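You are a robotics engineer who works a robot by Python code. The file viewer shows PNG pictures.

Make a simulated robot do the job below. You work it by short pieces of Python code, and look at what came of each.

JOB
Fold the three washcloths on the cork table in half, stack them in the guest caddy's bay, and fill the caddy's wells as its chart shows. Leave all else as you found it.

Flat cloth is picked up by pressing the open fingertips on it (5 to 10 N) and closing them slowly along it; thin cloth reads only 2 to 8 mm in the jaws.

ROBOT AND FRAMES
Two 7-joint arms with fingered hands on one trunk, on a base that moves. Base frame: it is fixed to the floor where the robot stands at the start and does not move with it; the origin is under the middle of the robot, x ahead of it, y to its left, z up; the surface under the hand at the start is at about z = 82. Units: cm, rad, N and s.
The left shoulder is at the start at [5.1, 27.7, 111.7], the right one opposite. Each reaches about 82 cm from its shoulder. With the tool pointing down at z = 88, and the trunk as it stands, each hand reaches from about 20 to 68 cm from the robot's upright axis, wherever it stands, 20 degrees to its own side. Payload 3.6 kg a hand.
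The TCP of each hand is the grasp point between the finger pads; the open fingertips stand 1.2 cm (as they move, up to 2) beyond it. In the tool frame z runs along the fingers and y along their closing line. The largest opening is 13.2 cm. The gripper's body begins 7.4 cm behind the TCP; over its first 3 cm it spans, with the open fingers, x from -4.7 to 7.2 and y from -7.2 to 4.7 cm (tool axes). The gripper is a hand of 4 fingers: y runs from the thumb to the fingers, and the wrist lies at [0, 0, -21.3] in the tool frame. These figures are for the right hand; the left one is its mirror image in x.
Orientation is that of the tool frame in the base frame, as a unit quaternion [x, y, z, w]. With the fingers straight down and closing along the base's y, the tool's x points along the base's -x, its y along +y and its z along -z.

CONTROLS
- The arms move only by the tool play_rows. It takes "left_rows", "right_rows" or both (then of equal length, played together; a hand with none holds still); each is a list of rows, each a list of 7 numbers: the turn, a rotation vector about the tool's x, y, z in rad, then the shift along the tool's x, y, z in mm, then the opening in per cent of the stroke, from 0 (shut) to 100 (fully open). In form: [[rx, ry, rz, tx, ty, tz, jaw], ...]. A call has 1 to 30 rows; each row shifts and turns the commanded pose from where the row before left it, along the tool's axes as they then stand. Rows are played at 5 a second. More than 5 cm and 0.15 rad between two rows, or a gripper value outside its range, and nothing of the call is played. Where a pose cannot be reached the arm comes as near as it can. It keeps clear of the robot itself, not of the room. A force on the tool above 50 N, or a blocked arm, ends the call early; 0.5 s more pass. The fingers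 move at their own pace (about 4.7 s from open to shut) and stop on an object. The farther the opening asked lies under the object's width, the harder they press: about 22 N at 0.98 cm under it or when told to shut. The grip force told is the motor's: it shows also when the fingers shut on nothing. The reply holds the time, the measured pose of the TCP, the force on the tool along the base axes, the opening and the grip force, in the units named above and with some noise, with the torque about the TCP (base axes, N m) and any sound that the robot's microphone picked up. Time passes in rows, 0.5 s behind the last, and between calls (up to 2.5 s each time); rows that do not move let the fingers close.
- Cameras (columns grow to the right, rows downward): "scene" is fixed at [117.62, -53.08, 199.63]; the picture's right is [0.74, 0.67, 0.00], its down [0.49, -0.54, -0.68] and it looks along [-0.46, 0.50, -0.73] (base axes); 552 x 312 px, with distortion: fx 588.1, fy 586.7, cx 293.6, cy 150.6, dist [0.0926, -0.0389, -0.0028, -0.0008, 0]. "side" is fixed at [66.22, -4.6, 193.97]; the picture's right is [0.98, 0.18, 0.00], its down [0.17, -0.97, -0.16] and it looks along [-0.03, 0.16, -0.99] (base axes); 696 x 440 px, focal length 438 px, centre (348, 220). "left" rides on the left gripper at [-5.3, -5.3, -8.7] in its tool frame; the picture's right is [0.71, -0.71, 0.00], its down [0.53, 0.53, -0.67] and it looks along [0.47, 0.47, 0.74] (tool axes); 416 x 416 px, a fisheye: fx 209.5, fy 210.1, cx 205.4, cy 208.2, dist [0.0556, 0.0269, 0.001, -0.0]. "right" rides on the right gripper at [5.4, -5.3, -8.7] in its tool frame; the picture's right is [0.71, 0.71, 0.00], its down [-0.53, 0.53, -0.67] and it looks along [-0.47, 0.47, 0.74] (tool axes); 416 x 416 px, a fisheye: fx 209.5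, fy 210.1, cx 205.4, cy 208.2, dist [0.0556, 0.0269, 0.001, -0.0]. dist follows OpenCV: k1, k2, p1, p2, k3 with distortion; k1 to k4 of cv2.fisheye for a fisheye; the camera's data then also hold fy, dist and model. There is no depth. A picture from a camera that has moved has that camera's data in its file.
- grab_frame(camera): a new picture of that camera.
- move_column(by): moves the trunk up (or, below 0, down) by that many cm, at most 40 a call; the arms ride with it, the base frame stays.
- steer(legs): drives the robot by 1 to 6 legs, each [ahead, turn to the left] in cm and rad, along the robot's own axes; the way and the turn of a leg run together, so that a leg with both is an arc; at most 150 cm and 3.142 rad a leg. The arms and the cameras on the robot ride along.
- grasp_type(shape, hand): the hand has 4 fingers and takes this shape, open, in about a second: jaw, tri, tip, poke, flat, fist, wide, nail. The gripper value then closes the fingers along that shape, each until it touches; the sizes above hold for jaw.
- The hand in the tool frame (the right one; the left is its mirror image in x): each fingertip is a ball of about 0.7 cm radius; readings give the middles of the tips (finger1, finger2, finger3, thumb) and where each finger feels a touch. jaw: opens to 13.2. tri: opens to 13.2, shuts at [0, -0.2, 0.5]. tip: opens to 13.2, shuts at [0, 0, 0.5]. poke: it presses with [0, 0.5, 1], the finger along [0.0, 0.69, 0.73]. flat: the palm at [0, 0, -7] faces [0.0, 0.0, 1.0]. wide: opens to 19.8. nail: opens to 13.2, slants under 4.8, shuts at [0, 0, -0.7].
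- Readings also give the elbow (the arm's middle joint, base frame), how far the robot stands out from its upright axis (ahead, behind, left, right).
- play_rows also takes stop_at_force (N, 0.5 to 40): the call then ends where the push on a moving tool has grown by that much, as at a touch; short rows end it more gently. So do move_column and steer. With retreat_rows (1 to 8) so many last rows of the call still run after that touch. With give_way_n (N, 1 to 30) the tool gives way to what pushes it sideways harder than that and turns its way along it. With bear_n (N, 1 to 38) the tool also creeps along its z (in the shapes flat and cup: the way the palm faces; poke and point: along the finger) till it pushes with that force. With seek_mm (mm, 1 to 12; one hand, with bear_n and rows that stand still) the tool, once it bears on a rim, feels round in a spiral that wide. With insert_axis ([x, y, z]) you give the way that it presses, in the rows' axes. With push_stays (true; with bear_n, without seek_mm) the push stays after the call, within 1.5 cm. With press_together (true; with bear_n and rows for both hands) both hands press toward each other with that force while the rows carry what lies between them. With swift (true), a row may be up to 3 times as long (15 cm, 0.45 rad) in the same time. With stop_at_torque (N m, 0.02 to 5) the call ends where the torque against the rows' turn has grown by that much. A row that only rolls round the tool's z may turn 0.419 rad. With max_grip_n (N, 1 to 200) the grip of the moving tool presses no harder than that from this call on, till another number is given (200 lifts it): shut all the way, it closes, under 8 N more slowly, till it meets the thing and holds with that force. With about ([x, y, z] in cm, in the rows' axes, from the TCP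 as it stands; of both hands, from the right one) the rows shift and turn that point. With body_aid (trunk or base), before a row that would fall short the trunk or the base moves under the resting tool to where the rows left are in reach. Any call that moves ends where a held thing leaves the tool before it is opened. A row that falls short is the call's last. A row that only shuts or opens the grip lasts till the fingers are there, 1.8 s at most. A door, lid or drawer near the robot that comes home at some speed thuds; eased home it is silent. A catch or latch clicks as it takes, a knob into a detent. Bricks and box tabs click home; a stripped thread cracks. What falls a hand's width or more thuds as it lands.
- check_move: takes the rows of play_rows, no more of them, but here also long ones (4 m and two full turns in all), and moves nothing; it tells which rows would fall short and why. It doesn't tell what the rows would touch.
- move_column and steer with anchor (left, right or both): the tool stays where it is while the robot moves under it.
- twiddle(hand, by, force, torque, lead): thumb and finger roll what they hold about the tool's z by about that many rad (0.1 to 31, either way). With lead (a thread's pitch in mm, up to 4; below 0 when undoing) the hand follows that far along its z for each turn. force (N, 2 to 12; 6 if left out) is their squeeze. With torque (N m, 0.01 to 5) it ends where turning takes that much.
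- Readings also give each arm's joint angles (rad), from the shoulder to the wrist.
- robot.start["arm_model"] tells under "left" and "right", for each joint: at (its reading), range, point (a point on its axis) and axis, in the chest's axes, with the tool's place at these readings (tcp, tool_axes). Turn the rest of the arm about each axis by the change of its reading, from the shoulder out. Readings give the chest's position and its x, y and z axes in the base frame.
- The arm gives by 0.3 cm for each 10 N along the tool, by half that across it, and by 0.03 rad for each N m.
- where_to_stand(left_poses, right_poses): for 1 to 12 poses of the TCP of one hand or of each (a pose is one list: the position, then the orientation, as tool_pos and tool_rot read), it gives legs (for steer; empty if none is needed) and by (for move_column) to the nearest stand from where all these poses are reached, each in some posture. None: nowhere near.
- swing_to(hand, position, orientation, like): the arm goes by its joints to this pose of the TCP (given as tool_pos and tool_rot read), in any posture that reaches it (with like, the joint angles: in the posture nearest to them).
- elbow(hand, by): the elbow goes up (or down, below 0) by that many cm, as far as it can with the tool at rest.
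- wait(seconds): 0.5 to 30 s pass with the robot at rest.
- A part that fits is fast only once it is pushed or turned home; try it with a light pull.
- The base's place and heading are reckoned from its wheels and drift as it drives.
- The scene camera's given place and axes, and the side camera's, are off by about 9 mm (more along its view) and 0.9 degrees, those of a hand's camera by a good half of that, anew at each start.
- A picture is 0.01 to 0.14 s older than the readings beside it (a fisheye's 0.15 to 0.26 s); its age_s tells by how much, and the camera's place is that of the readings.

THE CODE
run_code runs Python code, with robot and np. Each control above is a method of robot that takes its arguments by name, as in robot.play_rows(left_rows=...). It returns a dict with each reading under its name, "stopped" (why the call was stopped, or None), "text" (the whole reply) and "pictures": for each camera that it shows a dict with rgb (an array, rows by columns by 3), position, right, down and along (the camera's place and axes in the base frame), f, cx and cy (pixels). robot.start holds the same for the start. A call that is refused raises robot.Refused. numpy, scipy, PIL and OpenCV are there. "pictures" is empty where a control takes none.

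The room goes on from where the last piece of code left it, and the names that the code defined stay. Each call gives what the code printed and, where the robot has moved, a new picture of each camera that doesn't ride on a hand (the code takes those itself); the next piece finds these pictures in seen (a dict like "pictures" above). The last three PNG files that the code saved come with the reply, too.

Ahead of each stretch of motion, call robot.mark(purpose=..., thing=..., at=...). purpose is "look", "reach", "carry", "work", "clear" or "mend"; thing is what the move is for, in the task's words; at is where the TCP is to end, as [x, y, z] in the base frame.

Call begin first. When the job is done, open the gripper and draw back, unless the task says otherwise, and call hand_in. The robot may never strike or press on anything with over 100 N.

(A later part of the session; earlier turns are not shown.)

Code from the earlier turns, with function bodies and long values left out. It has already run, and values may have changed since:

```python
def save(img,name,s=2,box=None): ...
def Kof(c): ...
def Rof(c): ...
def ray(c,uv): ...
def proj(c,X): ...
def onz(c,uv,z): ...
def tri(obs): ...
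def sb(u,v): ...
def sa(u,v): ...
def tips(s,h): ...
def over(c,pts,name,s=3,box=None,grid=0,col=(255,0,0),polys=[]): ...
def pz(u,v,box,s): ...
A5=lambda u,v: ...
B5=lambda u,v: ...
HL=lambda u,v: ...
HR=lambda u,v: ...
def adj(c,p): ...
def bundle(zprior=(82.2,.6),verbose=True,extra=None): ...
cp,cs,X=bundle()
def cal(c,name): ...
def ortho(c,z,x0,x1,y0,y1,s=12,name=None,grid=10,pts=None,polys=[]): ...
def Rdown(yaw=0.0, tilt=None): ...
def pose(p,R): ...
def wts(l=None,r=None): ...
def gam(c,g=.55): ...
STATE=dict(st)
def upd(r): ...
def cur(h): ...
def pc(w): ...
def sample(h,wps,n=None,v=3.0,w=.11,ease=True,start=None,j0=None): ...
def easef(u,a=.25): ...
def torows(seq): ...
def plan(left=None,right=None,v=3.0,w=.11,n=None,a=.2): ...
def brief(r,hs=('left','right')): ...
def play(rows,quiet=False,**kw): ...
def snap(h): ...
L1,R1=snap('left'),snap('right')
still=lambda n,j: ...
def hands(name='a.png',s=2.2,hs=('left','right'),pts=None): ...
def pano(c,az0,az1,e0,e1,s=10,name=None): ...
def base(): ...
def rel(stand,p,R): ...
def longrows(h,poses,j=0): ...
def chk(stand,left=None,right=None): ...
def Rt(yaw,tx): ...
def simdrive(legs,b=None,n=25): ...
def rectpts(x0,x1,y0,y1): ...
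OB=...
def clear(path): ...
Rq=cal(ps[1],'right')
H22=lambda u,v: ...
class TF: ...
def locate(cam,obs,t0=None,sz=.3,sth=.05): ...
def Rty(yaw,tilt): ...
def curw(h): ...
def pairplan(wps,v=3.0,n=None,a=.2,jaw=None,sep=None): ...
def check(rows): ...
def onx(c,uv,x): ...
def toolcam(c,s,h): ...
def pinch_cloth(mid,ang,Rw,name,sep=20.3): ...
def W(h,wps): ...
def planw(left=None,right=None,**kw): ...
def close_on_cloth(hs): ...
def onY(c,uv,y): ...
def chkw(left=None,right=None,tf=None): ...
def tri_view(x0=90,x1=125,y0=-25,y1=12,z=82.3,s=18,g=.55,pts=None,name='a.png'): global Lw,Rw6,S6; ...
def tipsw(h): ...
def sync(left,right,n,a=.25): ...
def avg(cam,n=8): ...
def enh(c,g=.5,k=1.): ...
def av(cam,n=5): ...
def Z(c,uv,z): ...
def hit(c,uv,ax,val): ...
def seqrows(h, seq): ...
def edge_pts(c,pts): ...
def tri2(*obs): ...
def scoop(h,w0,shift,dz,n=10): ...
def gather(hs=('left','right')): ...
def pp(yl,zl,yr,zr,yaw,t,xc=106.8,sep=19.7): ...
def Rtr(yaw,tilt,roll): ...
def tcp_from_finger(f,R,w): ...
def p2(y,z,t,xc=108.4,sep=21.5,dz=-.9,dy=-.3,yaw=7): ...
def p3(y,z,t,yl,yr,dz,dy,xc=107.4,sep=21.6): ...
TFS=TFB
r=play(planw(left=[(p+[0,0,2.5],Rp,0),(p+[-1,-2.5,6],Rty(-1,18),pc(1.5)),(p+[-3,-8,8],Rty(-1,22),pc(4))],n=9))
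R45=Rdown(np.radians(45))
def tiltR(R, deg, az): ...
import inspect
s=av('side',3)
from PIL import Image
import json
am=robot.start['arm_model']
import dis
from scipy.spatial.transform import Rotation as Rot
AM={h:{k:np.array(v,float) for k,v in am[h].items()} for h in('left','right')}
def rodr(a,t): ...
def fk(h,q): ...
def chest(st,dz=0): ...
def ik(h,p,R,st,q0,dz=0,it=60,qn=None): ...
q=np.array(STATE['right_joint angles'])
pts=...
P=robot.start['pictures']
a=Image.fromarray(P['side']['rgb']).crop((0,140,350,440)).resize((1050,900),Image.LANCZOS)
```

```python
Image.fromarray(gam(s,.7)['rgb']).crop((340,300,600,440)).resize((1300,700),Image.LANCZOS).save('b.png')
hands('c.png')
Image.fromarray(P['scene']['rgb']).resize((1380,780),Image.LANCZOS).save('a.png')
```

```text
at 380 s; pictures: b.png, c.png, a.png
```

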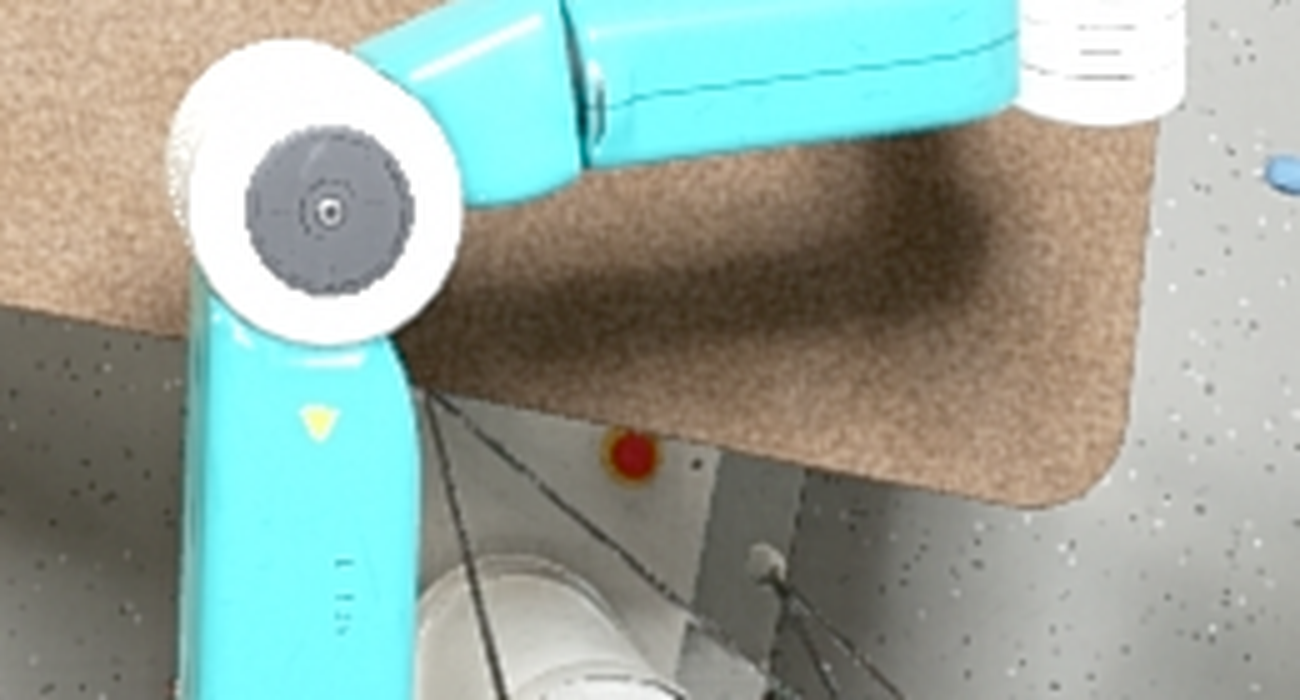

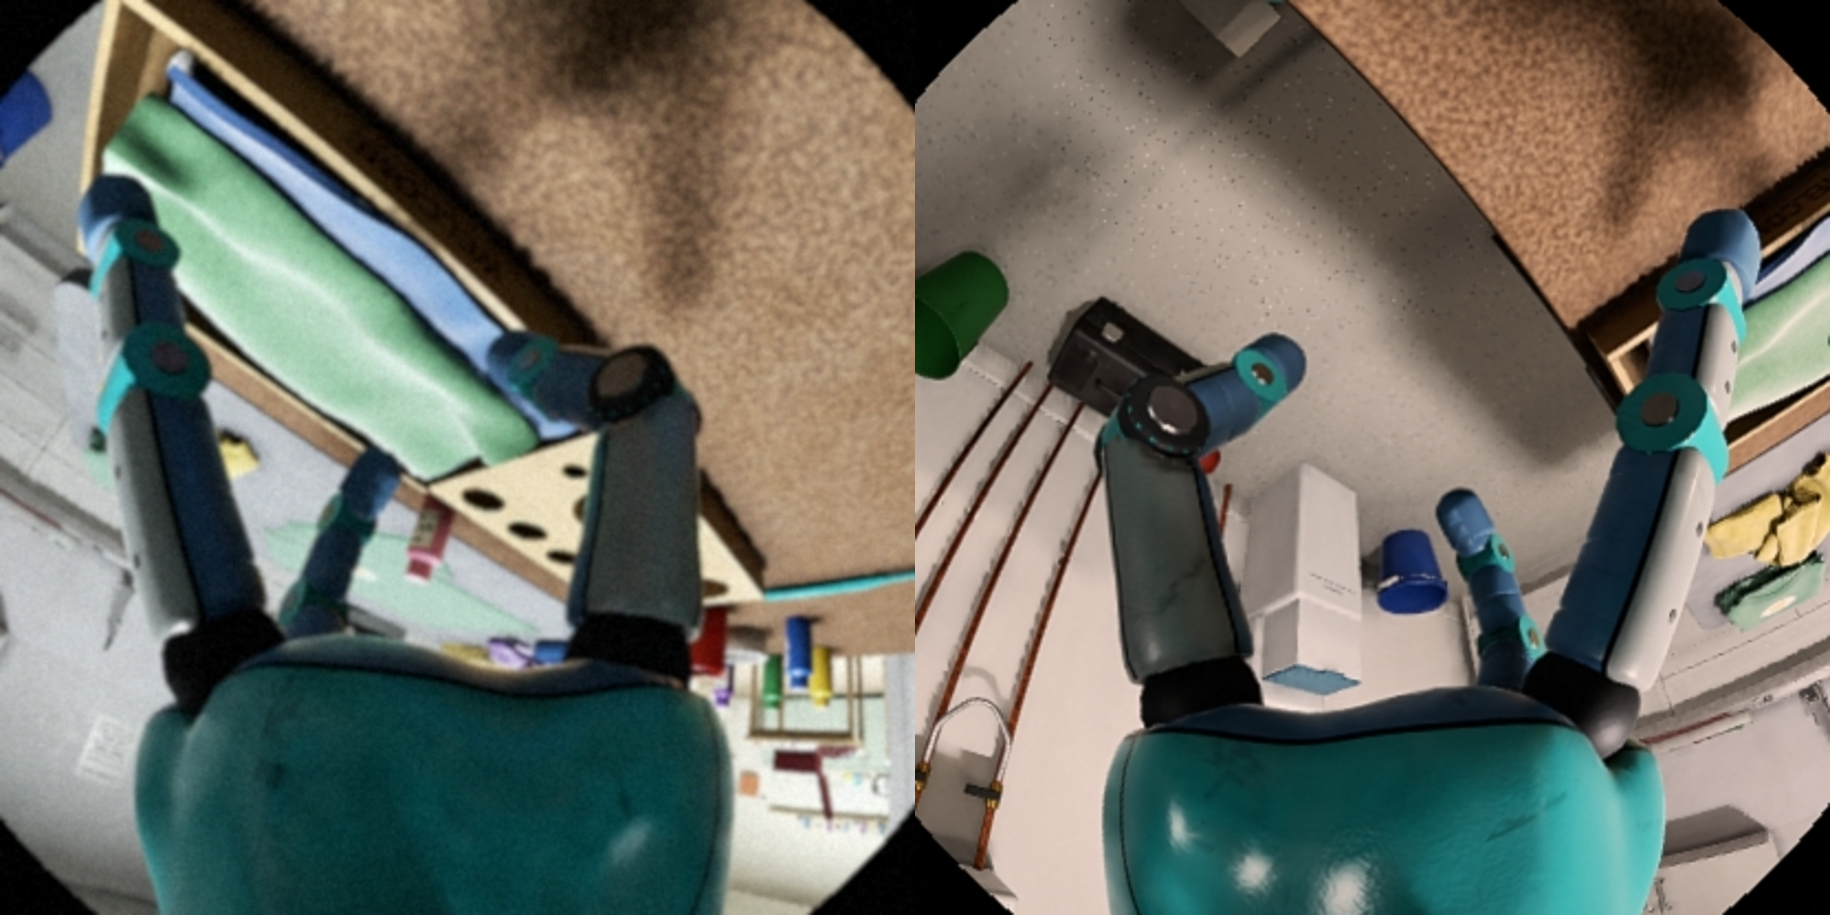

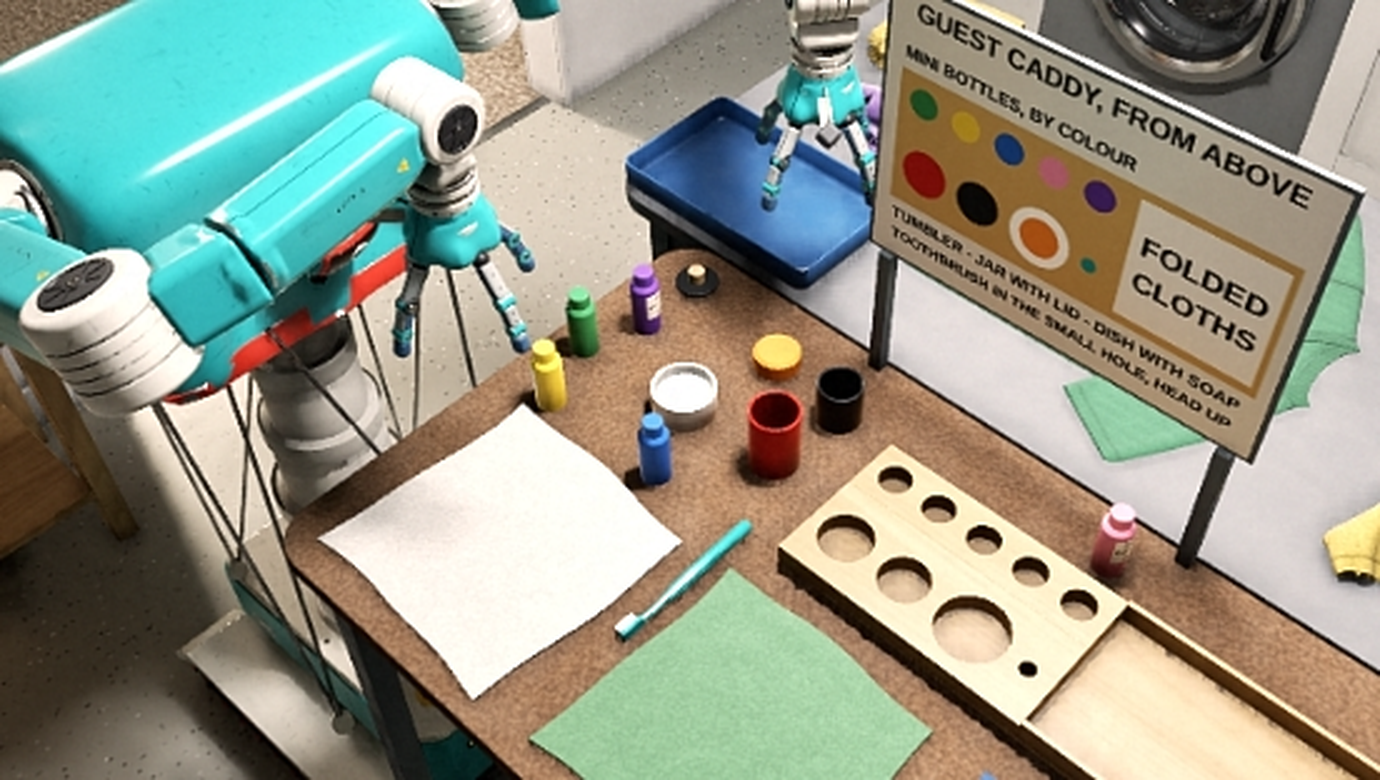

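```python
TG={'pink':(88.6,31.4,88),'h4':(84.4,24,88),'h5':(89.9,23.9,88),'h1':(68,24.3,88),'dish':(44,18.9,85.3),'hd':(84.1,15.1,85.6),'soap':(47.2,30.3,83.5),'jar':(57.1,29,86.5),'lid':(32.2,33.5,84),'purple':(32.3,25,88),'green':(29.7,17.9,88),'yellow':(32.5,10.2,88),'tb':(59.2,0,83.2)}
def shoulder(h,st):
    c,Rc=chest(st); return Rc@AM[h]['point'][1]+c
def evalstand(h,st,dz=0,verbose=False,maxt=20):
    sh=shoulder(h,st); out={}
    qs=np.array(STATE[h+'_joint angles'])
    # seed: walk from a comfortable pose ahead
    for k,p in TG.items():
        p=np.array(p); d=sh[:2]-p[:2]; az=np.degrees(np.arctan2(d[1],d[0])); dist=np.linalg.norm(d)
        tilt=np.degrees(np.arcsin(np.clip((dist-55)/21.3,0,.9)))
        if k=='pink': tilt=max(tilt,12)
        R=tiltR(Rty(np.degrees(st[2])-90+(30 if h=='left' else -30),0),tilt,az)
        q=qs.copy(); x0,R0,_,_=fk(h,q); c,Rc=chest(st,dz); x0=Rc@x0+c; R0=Rot.from_matrix(Rc@R0)
        # interpolate in polar coordinates around shoulder
        a0=np.arctan2(*(x0[:2]-sh[:2])[::-1]); a1=np.arctan2(*(-d)[::-1]); da=(a1-a0+np.pi)%(2*np.pi)-np.pi; r0=np.linalg.norm(x0[:2]-sh[:2])
        rv=(R*R0.inv()).as_rotvec()
        for u in np.linspace(0,1,7)[1:]:
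            r=r0+(dist-r0)*u; a=a0+da*u
            q,err,pts=ik(h,[sh[0]+r*np.cos(a),sh[1]+r*np.sin(a),x0[2]+(p[2]-x0[2])*u],Rot.from_rotvec(rv*u)*R0,st,q,dz,it=12 if u<1 else 40)
        lo,hi=AM[h]['range'].T; mg=np.minimum(q-lo,hi-q)
        out[k]=(err,tilt,mg.min(),int(mg.argmin())+1,pts[3][2],q)
        if verbose: print(k,'dist %.0f tilt %.0f err %.2f marg %.2f j%d elbow'%(dist,tilt,err,mg.min(),mg.argmin()+1),pts[3].round(0),q.round(2))
    return out
for th in (30,45,60):
    t=np.radians(th); y=-22.3-1.5-(14*np.sin(t)+18*np.cos(t)); x=58+27.5*np.sin(t)-4.8*np.cos(t)
    print('--- left',th,round(x,1),round(y,1),shoulder('left',(x,y,t)))
    evalstand('left',(x,y,t),verbose=True)
```

```text
--- left 30 67.6 -46.4 [ 57.95 -19.9  111.75]
pink dist 60 tilt 13 err 0.00 marg 0.44 j7 elbow [ 62.  11. 112.] [ 1.25  1.26 -1.28  1.03 -1.56  1.25 -2.56]
h4 dist 51 tilt 0 err 0.01 marg 0.55 j7 elbow [ 59.  11. 113.] [ 1.22  1.39 -1.28  1.3  -1.43  1.41 -2.45]
h5 dist 54 tilt 0 err 0.02 marg 0.54 j7 elbow [ 64.  11. 112.] [ 1.29  1.21 -1.28  1.09 -1.47  1.46 -2.46]
h1 dist 45 tilt 0 err 0.00 marg 0.38 j7 elbow [ 46.   8. 119.] [ 1.04  1.84 -1.34  1.63 -1.29  1.21 -2.62]
dish dist 41 tilt 0 err 3.53 marg 0.05 j7 elbow [ 32.  -4. 119.] [ 1.59  2.46 -2.14  1.81 -1.39  1.11 -2.95]
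hd dist 44 tilt 0 err 0.01 marg 0.69 j6 elbow [ 56.  11. 114.] [ 1.18  1.46 -1.3   1.7  -1.49  1.32 -2.12]
soap dist 51 tilt 0 err 12.69 marg 0.05 j7 elbow [ 42.   6. 120.] [ 0.85  1.97 -1.69  1.29 -0.84  0.95 -2.95]
jar dist 49 tilt 0 err 1.90 marg 0.05 j7 elbow [ 43.   7. 120.] [ 0.89  1.95 -1.43  1.44 -1.1   1.09 -2.95]
lid dist 59 tilt 12 err 27.48 marg 0.05 j7 elbow [ 41.   6. 120.] [ 0.81  1.98 -2.04  1.05 -0.43  0.75 -2.95]
purple dist 52 tilt 0 err 17.32 marg 0.05 j7 elbow [ 31.  -4. 113.] [ 1.98  2.51 -2.2   1.25 -1.48  1.42 -2.95]
green dist 47 tilt 0 err 13.11 marg 0.05 j2 elbow [ 31.  -5. 118.] [ 1.66  2.52 -2.1   1.58 -1.4   1.28 -2.95]
yellow dist 39 tilt 0 err 10.60 marg 0.05 j2 elbow [ 32.  -7. 124.] [ 1.26  2.52 -2.08  1.99 -1.3   0.99 -2.95]
tb dist 20 tilt 0 err 9.48 marg 0.05 j4 elbow [ 38.   0. 125.] [ 0.89  2.26 -1.6   2.46 -1.83  0.81 -1.95]
--- left 45 74.1 -46.4 [ 57.88 -23.34 111.75]
pink dist 63 tilt 21 err 0.02 marg 0.70 j7 elbow [ 61.   8. 111.] [ 1.33  1.03 -1.28  1.03 -1.72  1.14 -2.3 ]
h4 dist 54 tilt 0 err 0.01 marg 0.53 j6 elbow [ 60.   8. 112.] [ 1.35  1.07 -1.28  1.09 -1.5   1.48 -2.32]
h5 dist 57 tilt 6 err 0.01 marg 0.60 j6 elbow [ 64.   7. 111.] [ 1.38  0.96 -1.28  1.03 -1.57  1.41 -2.26]
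h1 dist 49 tilt 0 err 0.01 marg 0.56 j7 elbow [ 46.   6. 115.] [ 1.17  1.53 -1.28  1.45 -1.4   1.36 -2.44]
dish dist 44 tilt 0 err 0.00 marg 0.06 j7 elbow [ 35.  -4. 122.] [ 0.87  2.06 -1.5   1.67 -1.12  0.96 -2.94]
hd dist 47 tilt 0 err 0.00 marg 0.61 j6 elbow [ 56.   8. 112.] [ 1.28  1.19 -1.3   1.56 -1.54  1.4  -1.98]
soap dist 55 tilt 0 err 3.67 marg 0.05 j7 elbow [ 41.   3. 113.] [ 0.69  1.63 -1.04  1.03 -1.25  1.26 -2.95]
jar dist 52 tilt 0 err 0.00 marg 0.20 j7 elbow [ 44.   4. 115.] [ 1.04  1.61 -1.29  1.22 -1.3   1.3  -2.8 ]
lid dist 62 tilt 20 err 9.18 marg 0.05 j7 elbow [ 37.   0. 115.] [ 0.3   1.79 -0.98  1.01 -1.15  0.81 -2.95]
purple dist 55 tilt 0 err 15.80 marg 0.05 j7 elbow [ 37.  -2. 120.] [ 0.73  1.95 -1.5   1.08 -0.81  1.14 -2.95]
green dist 50 tilt 0 err 10.65 marg 0.05 j7 elbow [ 30. -10. 116.] [ 1.91  2.33 -2.26  1.36 -1.36  1.31 -2.95]
yellow dist 42 tilt 0 err 4.33 marg 0.05 j2 elbow [ 28. -16. 117.] [ 1.7   2.52 -2.08  1.78 -1.44  1.28 -2.95]
tb dist 23 tilt 0 err 2.31 marg 0.05 j4 elbow [ 36.  -3. 121.] [ 0.96  2.03 -1.46  2.46 -1.74  0.96 -1.85]
--- left 60 79.4 -44.9 [ 57.82 -26.81 111.75]
pink dist 66 tilt 31 err 0.01 marg 0.97 j5 elbow [ 61.   4. 109.] [ 1.38  0.79 -1.27  1.01 -1.89  1.02 -2.02]
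h4 dist 57 tilt 6 err 0.01 marg 0.59 j6 elbow [ 60.   4. 111.] [ 1.43  0.82 -1.28  1.03 -1.61  1.41 -2.11]
h5 dist 60 tilt 14 err 0.01 marg 0.70 j6 elbow [ 63.   4. 110.] [ 1.44  0.73 -1.27  1.03 -1.7   1.31 -2.02]
h1 dist 52 tilt 0 err 0.01 marg 0.55 j6 elbow [ 49.   3. 112.] [ 1.31  1.19 -1.28  1.24 -1.49  1.46 -2.3 ]
dish dist 48 tilt 0 err 0.00 marg 0.32 j7 elbow [ 34.  -6. 117.] [ 0.99  1.75 -1.33  1.49 -1.29  1.19 -2.68]
hd dist 49 tilt 0 err 0.00 marg 0.55 j6 elbow [ 57.   4. 110.] [ 1.37  0.9  -1.3   1.4  -1.58  1.45 -1.85]
soap dist 58 tilt 8 err 0.00 marg 0.22 j7 elbow [ 41.  -0. 111.] [ 1.07  1.4  -1.28  1.   -1.44  1.19 -2.78]
jar dist 56 tilt 2 err 0.00 marg 0.38 j7 elbow [ 45.   2. 112.] [ 1.22  1.28 -1.28  1.03 -1.46  1.39 -2.62]
lid dist 66 tilt 30 err 0.00 marg 0.14 j7 elbow [ 37.  -3. 112.] [ 0.92  1.56 -1.36  0.98 -1.51  0.75 -2.86]
purple dist 58 tilt 7 err 3.38 marg 0.05 j7 elbow [ 35.  -6. 115.] [ 0.84  1.69 -1.15  1.03 -1.29  1.22 -2.95]
green dist 53 tilt 0 err 5.89 marg 0.05 j7 elbow [ 32. -10. 118.] [ 0.75  1.87 -1.24  1.2  -1.07  1.21 -2.95]
yellow dist 45 tilt 0 err 0.66 marg 0.05 j7 elbow [ 31. -15. 123.] [ 0.97  2.11 -1.54  1.66 -1.11  1.04 -2.95]
tb dist 27 tilt 0 err 0.01 marg 0.13 j4 elbow [ 34.  -7. 117.] [ 1.05  1.77 -1.38  2.38 -1.69  1.12 -1.73]
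at 380 s; pictures: none, as the robot has not moved
```

```python
L=[]
for k,v in list(globals().items()):
    if isinstance(v,dict) and 'rgb' in v: L.append((k,v))
    elif isinstance(v,dict) and k not in('STATE',):
        for kk,vv in v.items():
            if isinstance(vv,dict) and 'rgb' in vv: L.append((k+'.'+str(kk),vv))
for k,v in L:
    if v['rgb'].shape[0]==416: print(k,np.round(v['position']),np.round(v['along'],2))
```

```text
P0.right [ 30.  -5. 115.] [ 0.48  0.47 -0.74]
P0.left [ 49.  35. 111.] [-0.48  0.47 -0.74]
Lc [ 49.  35. 111.] [-0.48  0.47 -0.74]
cs.L0 [ 49.  34. 112.] [-0.48  0.47 -0.74]
cs.R0 [ 30.  -6. 116.] [ 0.47  0.47 -0.74]
R1 [ 36. -12. 104.] [ 0.55 -0.38 -0.74]
L1 [ 39.  -2. 104.] [ 0.38  0.55 -0.74]
R3 [123. -13. 108.] [ 0.43  0.51 -0.74]
Lq [ 93. -62. 108.] [ 0.38  0.55 -0.74]
Rq [ 89. -71. 108.] [ 0.55 -0.38 -0.75]
L3 [115.  -9. 107.] [-0.5   0.44 -0.74]
L4 [103.  13.  90.] [-0.61  0.71 -0.36]
Lw [ 90. -12.  93.] [-0.5   0.44 -0.74]
Rw_ [113.  12. 102.] [ 0.36  0.88 -0.3 ]
L5 [100. -11.  98.] [-0.53  0.4  -0.75]
tc [ 6. -6. -9.] [-0.47  0.48  0.74]
R5 [111. -12.  98.] [ 0.4   0.53 -0.74]
L6 [ 99.   0. 113.] [-0.45  0.69 -0.56]
R6 [117.   1. 116.] [-0.46  0.7  -0.55]
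Rw6 [ 99. -13.  92.] [ 0.44  0.5  -0.74]
Lg [109. -13.  93.] [-0.46  0.49 -0.74]
Ln [101. -14.  92.] [-0.46  0.49 -0.74]
Rn [111. -17.  92.] [ 0.48  0.46 -0.74]
La [103.   8.  96.] [-0.56  0.59 -0.59]
Ra [113.   6.  96.] [ 0.38  0.72 -0.58]
L7 [104.   6.  94.] [-0.56  0.58 -0.59]
R7 [113.   4.  94.] [ 0.37  0.72 -0.58]
L8 [103. -14. 108.] [-0.54  0.4  -0.74]
R8 [112. -17. 108.] [ 0.4   0.54 -0.74]
L9 [102. -28.  95.] [-0.51  0.16 -0.85]
R9 [112. -30.  95.] [ 0.43  0.3  -0.85]
P.right [ 30.  -5. 115.] [ 0.48  0.47 -0.74]
P.left [ 49.  35. 111.] [-0.48  0.47 -0.74]
L11 [103. -20.  97.] [-0.54  0.39 -0.75]
R11 [112. -22.  96.] [ 0.4   0.54 -0.74]
L12 [102. -27.  94.] [-0.54  0.45 -0.71]
R12 [112. -28.  94.] [ 0.39  0.58 -0.71]
L14 [104.  18. 100.] [-0.58  0.81 -0.07]
R14 [113.  16. 100.] [ 0.36  0.93 -0.07]
L15 [104.  -4.  92.] [-0.62  0.47 -0.63]
R15 [113.  -4.  92.] [ 0.3   0.72 -0.63]
L16 [103.   5.  98.] [-0.55  0.46 -0.7 ]
R16_ [115.   2.  98.] [ 0.28  0.65 -0.71]
L17 [103.   4.  95.] [-0.54  0.46 -0.7 ]
R17 [115.   2.  94.] [ 0.28  0.65 -0.7 ]
L18 [103.  -1. 113.] [-0.56  0.69 -0.46]
R18 [114.  -3. 113.] [ 0.38  0.8  -0.46]
L19 [104.  12. 103.] [-0.58  0.78 -0.25]
L21 [103.  14. 101.] [-0.55  0.78 -0.3 ]
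R21 [113.  13. 101.] [ 0.4   0.87 -0.29]
L22 [103.   2.  98.] [-0.54  0.72 -0.44]
R22 [113.   0.  98.] [ 0.4   0.81 -0.44]
at 380 s; pictures: none, as the robot has not moved
```

```python
im=np.hstack([np.rot90(Rq['rgb'],2),np.rot90(R1['rgb'],2)])
Image.fromarray(im).resize((1830,915),Image.LANCZOS).save('a.png')
```

```text
at 380 s; pictures: a.png
```

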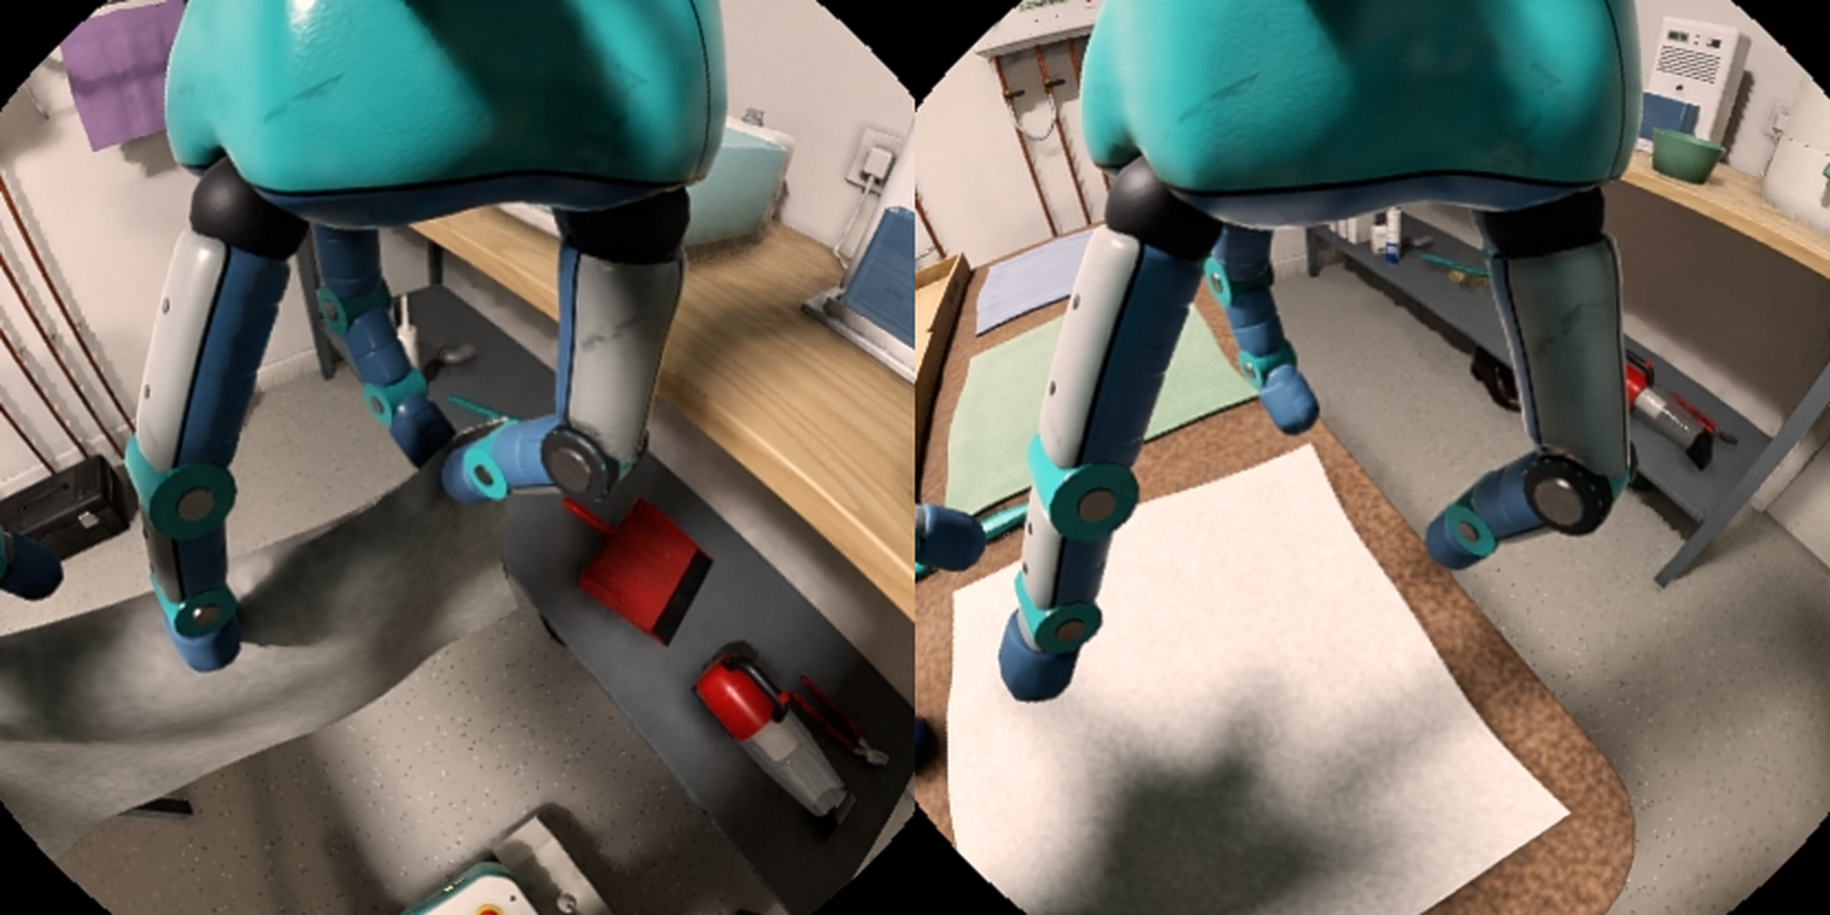

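```python
def stnd(th,sx=56.5):
    t=np.radians(th); return (sx+27.5*np.sin(t)-4.8*np.cos(t), -22.3-1.5-(14*np.sin(t)+18*np.cos(t)), t)
def pose_for(st,p,yaw=45,mint=0,lim=57.):
    sh=shoulder('left',st); d=sh[:2]-np.array(p[:2]); dist=np.linalg.norm(d); az=np.degrees(np.arctan2(d[1],d[0]))
    t=max(mint,np.degrees(np.arcsin(np.clip((dist-lim)/21.3,0,.9))))
    return tiltR(Rty(yaw,0),t,az),t
for th in (45,52,60):
    st=stnd(th); print('---',th,np.round(st,2),shoulder('left',st).round(1))
    up=lambda p:(p[0],p[1],p[2]+9)
    for a,b in (('pink','h4'),('lid','hd'),('purple','h5'),('green','h1'),('yellow','h1'),('tb','hd')):
        R,t=pose_for(st,TG[a]); R2,t2=pose_for(st,TG[b]); R=R if t>=t2 else R2
        print(a,round(t),round(t2),end='')
        chk(st,left=[((70,15,98),R),(up(TG[a]),R),(TG[a],R),(up(TG[a]),R),(up(TG[b]),R),(TG[b],R)])
```

```text
--- 45 [ 72.55 -46.43   0.79] [ 56.4 -23.3 111.7]
pink 18 0   ['every row is in reach']
lid 13 0   ['every row is in reach']
purple 0 2   ['every row is in reach']
green 0 0   ['every row is in reach']
yellow 0 0   ['every row is in reach']
tb 0 0   ['every row is in reach']
--- 52 [ 75.22 -45.91   0.91] [ 56.4 -25.  111.7]
pink 22 0   ['every row is in reach']
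lid 17 0   ['every row is in reach']
purple 0 6   ['every row is in reach']
green 0 0   ['every row is in reach']
yellow 0 0   ['every row is in reach']
tb 0 0   ['every row is in reach']
--- 60 [ 77.92 -44.92   1.05] [ 56.3 -26.8 111.7]
pink 27 3   ['every row is in reach']
lid 22 0   ['every row is in reach']
purple 0 10   ['every row is in reach']
green 0 0   ['every row is in reach']
yellow 0 0   ['every row is in reach']
tb 0 0   ['every row is in reach']
at 380 s; pictures: scene, side
```

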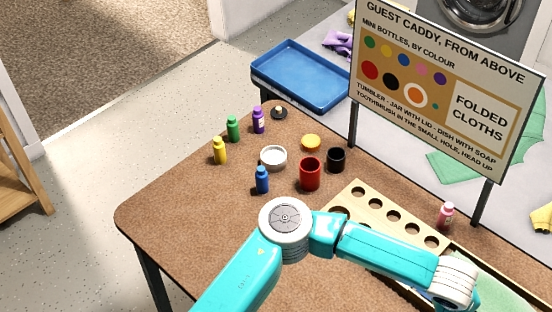

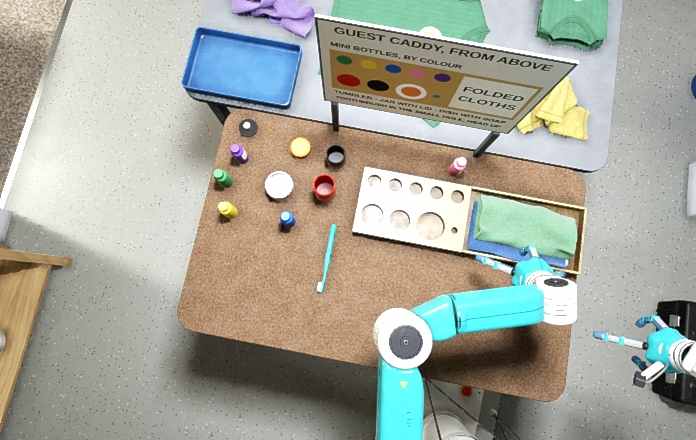

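```python
b=base(); f=np.array([np.cos(b[2]),np.sin(b[2])]); l=np.array([-f[1],f[0]])
pr=np.r_[b[:2]+33*f-4*l,101]
rowsR=plan(right=[(pr,Rty(-4,0),45)],v=3.5)
print(len(rowsR['right_rows'])); check(rowsR)
q,err,pts=ik('right',pr,Rty(-4,0),b,STATE['right_joint angles']); print(err,(pts[3,:2]-b[:2])@l)
bt=np.array([110.7,-48.9,1.498])
for legs in ([[-7,0],[0,-1.5],[-44,0],[0,.82],[9,0]],[[-6,-.15],[-2,-1.35],[-42,0],[0,.82],[9,0]]):
    clear(simdrive(legs,bt))
```

```text
7
['every row is in reach']
0.0008425914049864429 -32.93473139594109
leg1 14.7 at [ 66.19 -55.79  -0.  ] | leg2 2.1 at [110.19 -55.88   0.72] | top -0.0 at [ 72.1  -49.49   0.82] | bench 8.2 at [110.19 -55.88   0.84] | ntab 54.3 at [ 72.34 -49.23   0.82] | wood 98.2 at [ 66.19 -55.79   0.75] | 
end [ 72.34 -49.23   0.82]
leg1 14.8 at [ 66.37 -55.9   -0.  ] | leg2 2.0 at [109.33 -55.63   0.7 ] | top 0.2 at [ 72.28 -49.59   0.82] | bench 8.1 at [ 66.37 -55.9    0.82] | ntab 54.4 at [ 72.52 -49.33   0.82] | wood 98.4 at [ 66.37 -55.9    0.75] | 
end [ 72.52 -49.33   0.82]
at 380 s; pictures: scene, side
```

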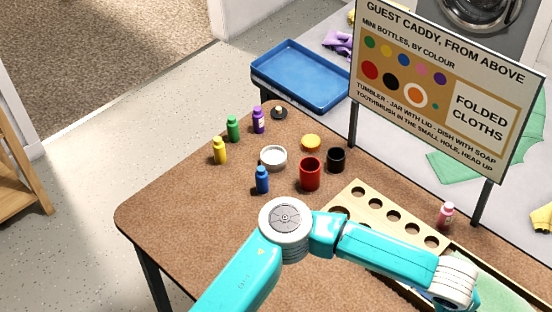

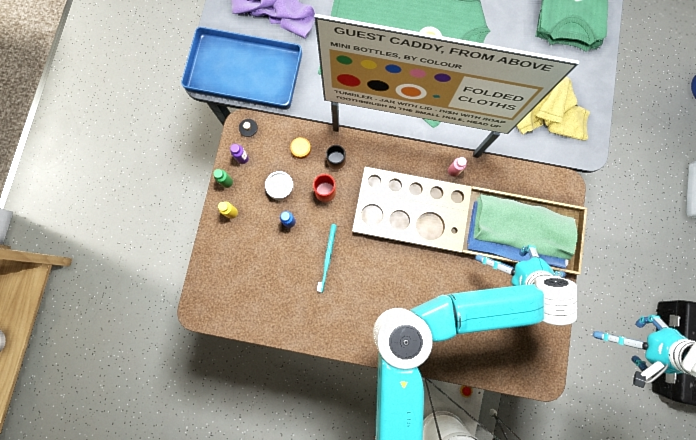

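```python
robot.mark(purpose='clear',thing='right hand, drawn in from the stack',at=[float(x) for x in pr])
r=play(rowsR)
print(r['stands out'])
robot.mark(purpose='reach',thing='pink bottle (drive to a stand for the wells)',at=[88.6,31.4,87.5])
r=upd(robot.steer(legs=[[-9.5,0]])); print(r['stopped'],base())
r=upd(robot.steer(legs=[[0,-1.5]])); print(r['stopped'],base(),r['stands out'])
```

```text
t 381.5 stopped: None
  right pos [115.97, -15.52, 100.98] rot [0.033, 0.999, 0.0, 0.003] F [0.1, -0.3, 0.2] w 5.92 gf 0.1 elb [144.81, -16.99, 123.41]
Traceback (most recent call last):
  File "code149", line 2, in <module>
    r=play(rowsR)
  File "code11", line 52, in play
    if not quiet: brief(r,[a[:-5] for a in rows])
                  ~~~~~^^^^^^^^^^^^^^^^^^^^^^^^^^
  File "code11", line 37, in brief
    known=set(st.keys())
              ^^^^^^^
AttributeError: 'tuple' object has no attribute 'keys'
at 382 s; pictures: scene, side
```

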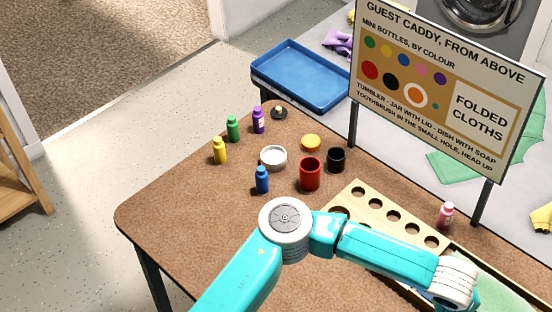

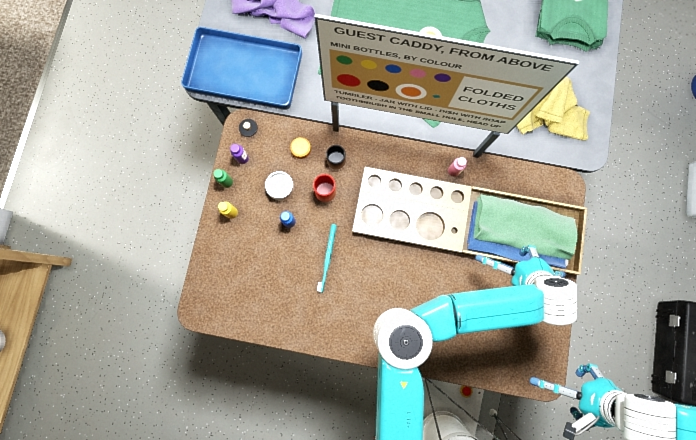

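```python
st=robot.start
import types,builtins
used={}
def names(co):
    out=set()
    for i in dis.get_instructions(co):
        if i.opname=='LOAD_GLOBAL': out.add(i.argval)
    for c_ in co.co_consts:
        if isinstance(c_,types.CodeType): out|=names(c_)
    return out
for k_,v_ in list(globals().items()):
    if isinstance(v_,types.FunctionType) and v_.__globals__ is globals():
        for n_ in names(v_.__code__):
            if n_ in globals() and not isinstance(globals()[n_],(types.FunctionType,types.ModuleType,type)): used.setdefault(n_,[]).append(k_)
for n_,u_ in used.items(): print(n_,type(globals()[n_]).__name__,u_)
print(STATE['stands out'])
```

```text
OBS list ['bundle']
CADZ list ['bundle']
FLAT list ['bundle']
CAM dict ['bundle']
BOT list ['bundle']
KN list ['bundle']
CP dict ['cal']
robot Robot ['wts', 'check', 'play', 'snap', 'chk', 'pinch_cloth', 'chkw']
AM dict ['fk', 'ik', 'shoulder', 'evalstand']
STATE dict ['upd', 'cur', 'base', 'close_on_cloth', 'tipsw', 'gather', 'evalstand']
JAW dict ['sample', 'play', 'chk', 'pairplan', 'chkw', 'sync', 'seqrows']
st dict ['brief']
OB dict ['clear']
X dict ['locate']
TFS dict ['curw', 'pairplan', 'W', 'chkw', 'tri_view', 'tipsw', 'sync', 'seqrows']
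cl list ['pinch_cloth']
S6 dict ['tri_view']
Lw dict ['tri_view']
Rw6 dict ['tri_view']
TG dict ['evalstand']
[61.0, 26.0, 42.0, 38.0]
at 382 s; pictures: none, as the robot has not moved
```

```python
robot.mark(purpose='reach',thing='pink bottle (drive to a stand for the wells)',at=[88.6,31.4,87.5])
r=upd(robot.steer(legs=[[-9.5,0]])); print(r['stopped'],base())
if not r['stopped']:
    r=upd(robot.steer(legs=[[0,-1.5]])); print(r['stopped'],base(),r['stands out'])
```

```text
None [108.35 -58.22   1.49]
None [108.83 -50.77   0.01] [61.0, 26.0, 42.0, 38.0]
at 388 s; pictures: scene, side
```

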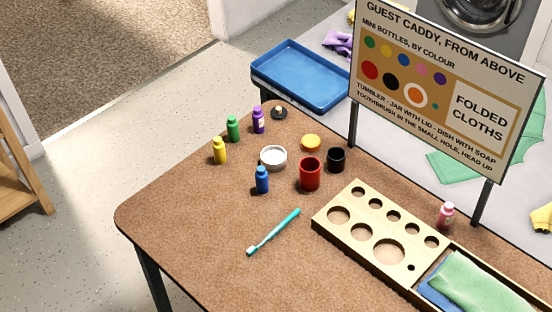

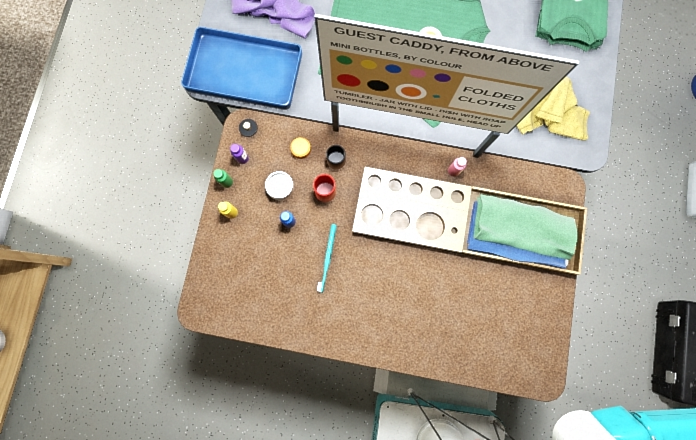

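```python
print(r['text'][:1500])
S20=cal(av('side',4),'side'); C20=cal(av('scene',4),'scene')
bb=base()
def boxpts(b,hx,hy,z):
    c_,s_=np.cos(b[2]),np.sin(b[2]); return np.array([[b[0]+c_*x-s_*y,b[1]+s_*x+c_*y,z] for x,y in((hx,hy),(-hx,hy),(-hx,-hy),(hx,-hy))])
over(gam(S20,.75),[STATE['left_elbow']],'a.png',4,(340,300,696,440),grid=20,polys=[boxpts(bb,24.5,22.5,8),boxpts(bb,24.5,22.5,30)])
```

```text
time_s: 387.9
left_tool_pos: [165.07, -39.75, 94.11]
left_tool_rot: [0.669, 0.718, 0.138, 0.131]
left_contact_force: [0.3, 0.4, 0.1]
left_wrist_torque: [-0.01, 0.05, 0.0]
left_gripper_width: 3.95
left_gripper_force: 0.2
left_shape: tip
left_fingertips: [[-9.22, -0.03, -0.59], [-0.08, 2.71, 0.55], [9.56, -0.02, -1.04], [0.03, -2.69, 0.58]]
left_joint angles: [1.6, 0.682, -1.325, 1.545, -1.841, 1.412, -1.864]
left_elbow: [143.31, -14.79, 114.7]
right_tool_pos: [141.67, -54.85, 101.07]
right_tool_rot: [0.699, 0.715, -0.001, 0.003]
right_contact_force: [-0.2, -0.5, 0.4]
right_wrist_torque: [0.09, -0.02, 0.0]
right_gripper_width: 5.92
right_gripper_force: 0.2
right_shape: tip
right_fingertips: [[9.49, -0.05, -0.82], [0.01, 3.69, 0.46], [-9.52, 0.01, -0.99], [0.04, -3.56, 0.52]]
right_joint angles: [1.885, 0.679, -1.297, 1.979, 1.922, -1.51, 1.682]
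right_elbow: [142.9, -83.7, 123.4]
trunk travel left (down, up): [-37.8, 29.8]
robot x, y, heading: [108.83, -50.77, 0.011]
stands out: [61.0, 26.0, 42.0, 38.0]
chest position: [109.48, -51.09, 110.06]
chest axes: [[0.9988, 0.0128, -0.047], [-0.0129, 0.9999, -0.0001], [0.047, 0.0007, 0.9989]]
at 388 s; pictures: a.png
```

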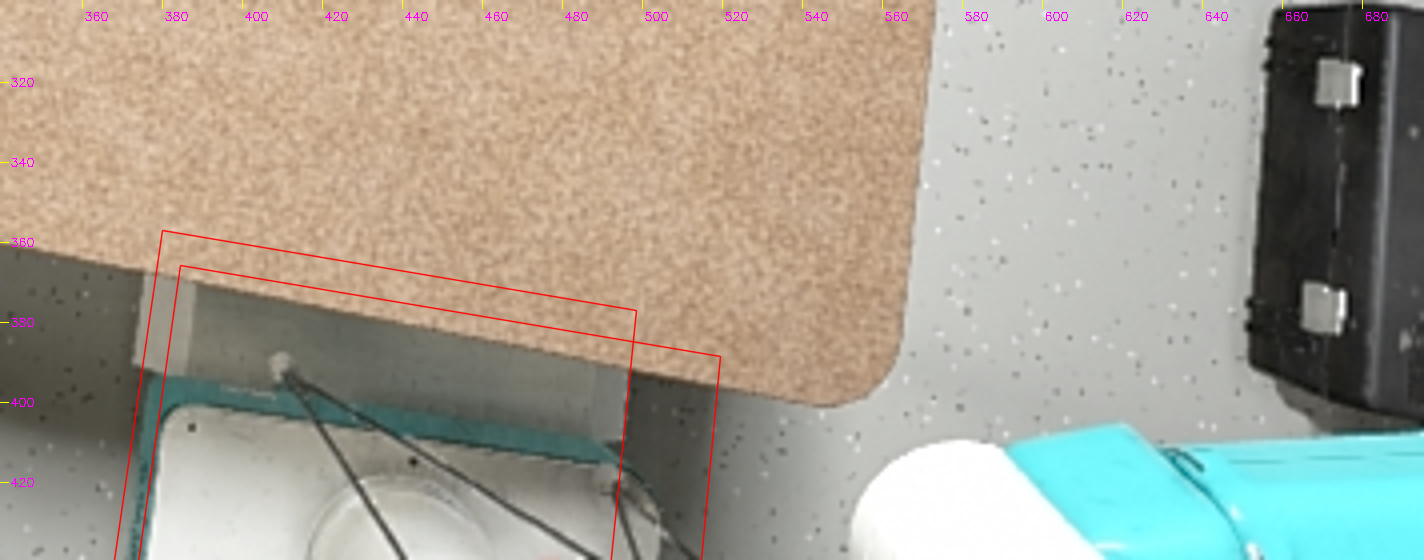

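```python
r=upd(robot.steer(legs=[[-43,0]])); print(r['stopped'],base())
if not r['stopped'] and base()[1]<-49.5:
    r=upd(robot.steer(legs=[[0,float(.82-base()[2])]])); print(r['stopped'],base(),r['stands out'])
print([k for k in r if k not in st])
```

```text
None [ 65.61 -51.61   0.02]
None [ 68.57 -54.25   0.83] [61.0, 26.0, 42.0, 38.0]
[]
at 394 s; pictures: scene, side
```

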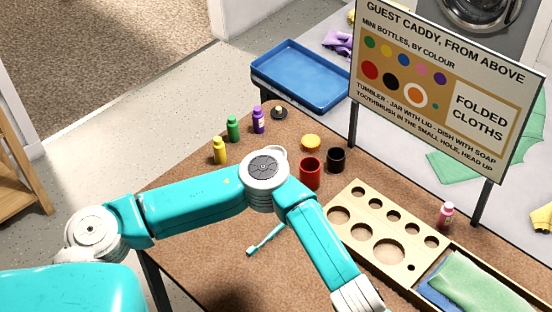

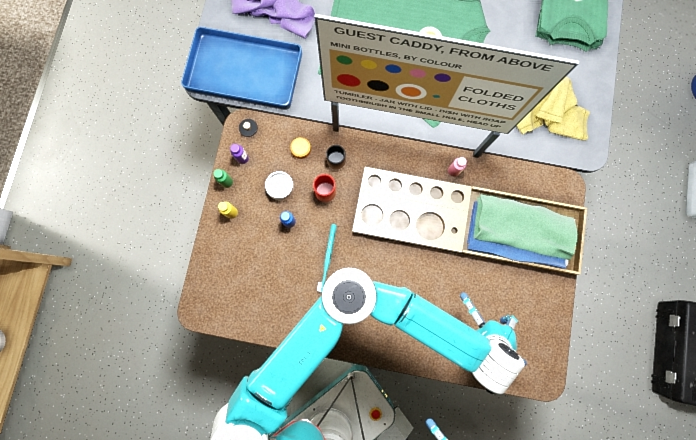

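```python
r=upd(robot.grab_frame(camera='left')) if False else None
LA=cal(av('left',4),'left'); RA=cal(av('right',4),'right')
names_=['h1','h2','h3','h4','h5','ht','hj','hd','h_small','pink','tumb','jar','blue','yellow','green','purple','cad_nr','tb_end','tb_head']
print(np.round(LA['position'],1),np.round(LA['along'],2),np.round(RA['position'],1),np.round(RA['along'],2))
im=np.hstack([over(LA,[X[k] for k in names_],None,2.3,grid=40),over(RA,[X[k] for k in names_],None,2.3,grid=40)])
Image.fromarray(im).save('a.png')
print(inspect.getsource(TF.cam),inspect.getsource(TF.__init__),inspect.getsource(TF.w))
```

```text
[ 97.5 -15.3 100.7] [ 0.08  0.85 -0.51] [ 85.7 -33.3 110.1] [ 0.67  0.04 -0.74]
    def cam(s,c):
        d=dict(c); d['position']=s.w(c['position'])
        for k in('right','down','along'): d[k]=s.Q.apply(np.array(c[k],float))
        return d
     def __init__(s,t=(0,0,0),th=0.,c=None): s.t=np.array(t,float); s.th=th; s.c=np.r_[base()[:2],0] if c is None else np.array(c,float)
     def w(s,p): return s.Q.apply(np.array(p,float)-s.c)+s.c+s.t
at 394 s; pictures: a.png
```

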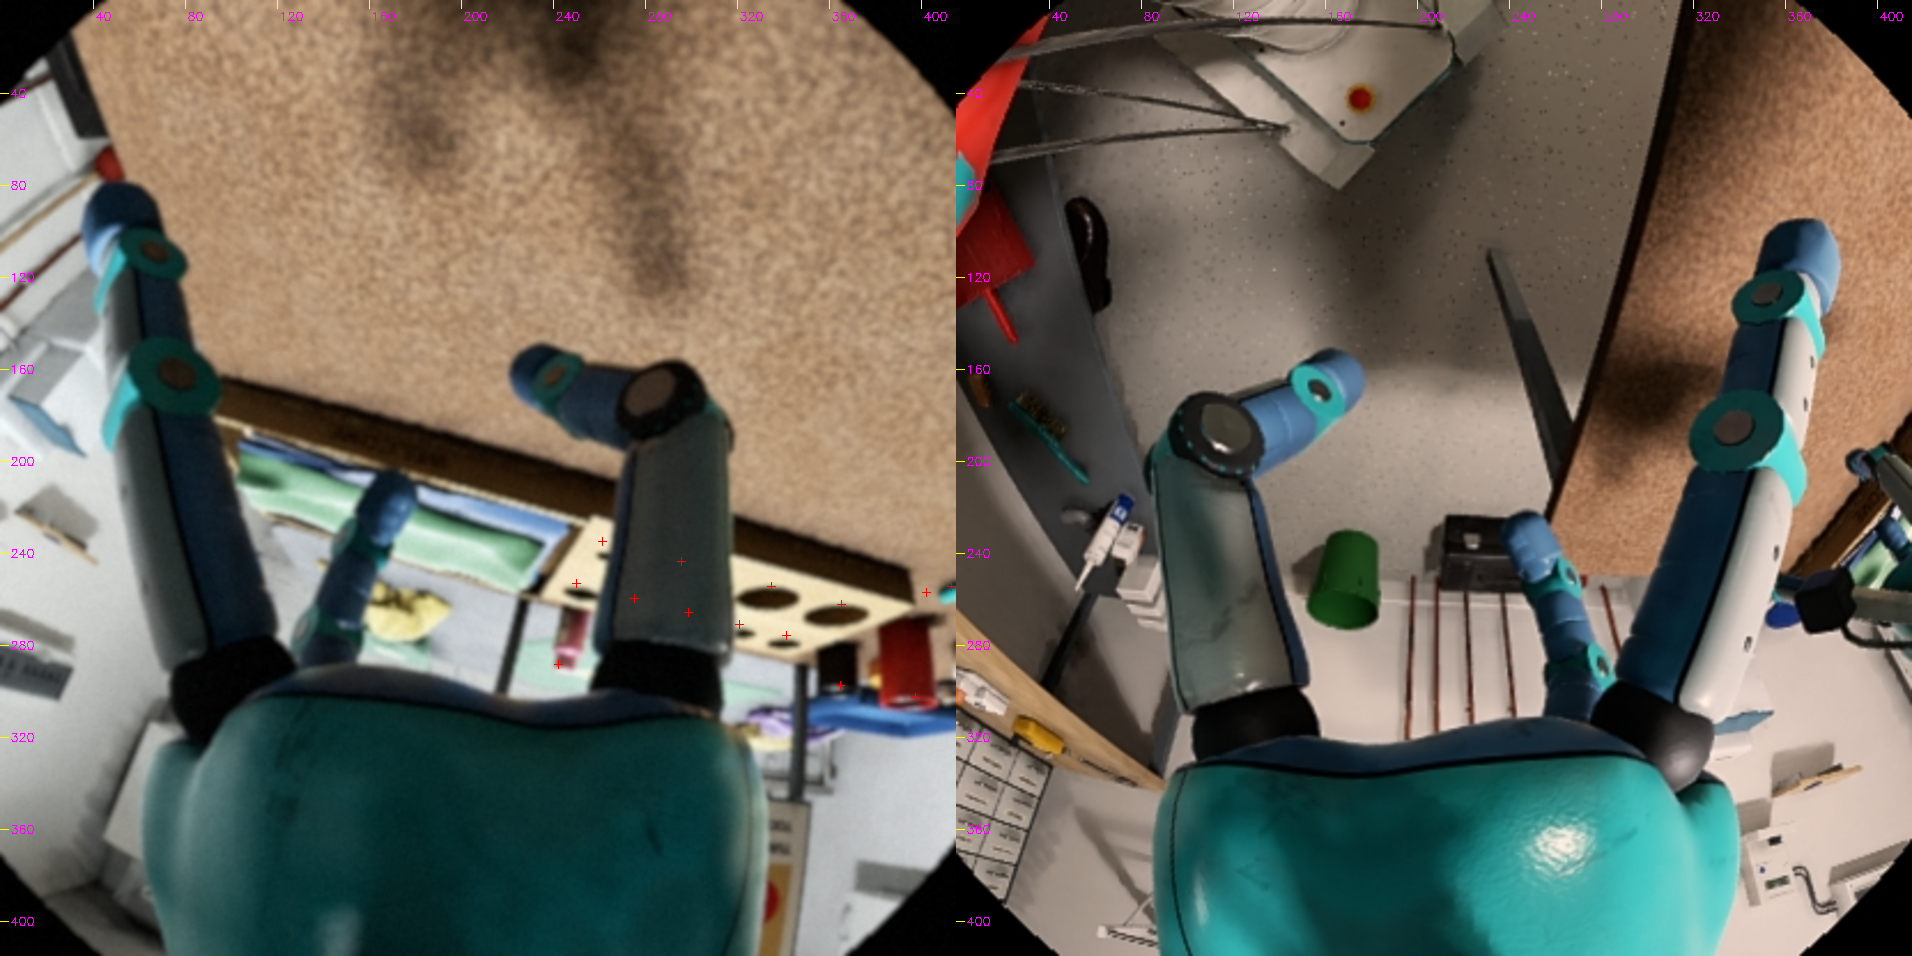

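```python
px=lambda u,v,s_=2.3:((u+.5)/s_-.5,(v+.5)/s_-.5)
obs=[('hj',px(768,598)),('ht',px(836,615)),('h1',px(785,644)),('h5',px(583,594)),('pink',px(567,665)),('cad_nr',px(913,603)),('tumb',px(909,703))]
T1=locate(LA,obs); print(T1.t,T1.th)
T1b=locate(LA,obs,sth=.01); print(T1b.t,T1b.th)
for T_ in (T1,T1b): print('true base',T_.w(np.r_[base()[:2],0]),base()[2]+T_.th)
# check with side camera: elbow hub
S21=cal(av('side',3),'side')
over(S21,[STATE['left_elbow'],T1.w(STATE['left_elbow']),T1b.w(STATE['left_elbow'])]+list(T1b.w(tips(STATE,'left'))),'a.png',4,(200,260,540,440),grid=20)
```

```text
res [-0.  -0.  -0.3 -0.2 -0.4 -0.5  0.3  0.3 -0.2  2.6  1.1  0.1 -0.4 -0.7]
[ 0.48 -2.17  0.04] -0.010826582823999514
res [ 0.2 -0.1 -0.2 -0.1 -0.6 -0.5  0.4  0.1 -0.4  2.4  1.2  0.2 -0.7 -0.6]
[ 0.97 -2.19  0.05] -0.0044843296340617775
true base [ 69.05 -56.42   0.04] 0.8211734171760005
true base [ 69.54 -56.44   0.05] 0.8275156703659382
at 394 s; pictures: a.png
```

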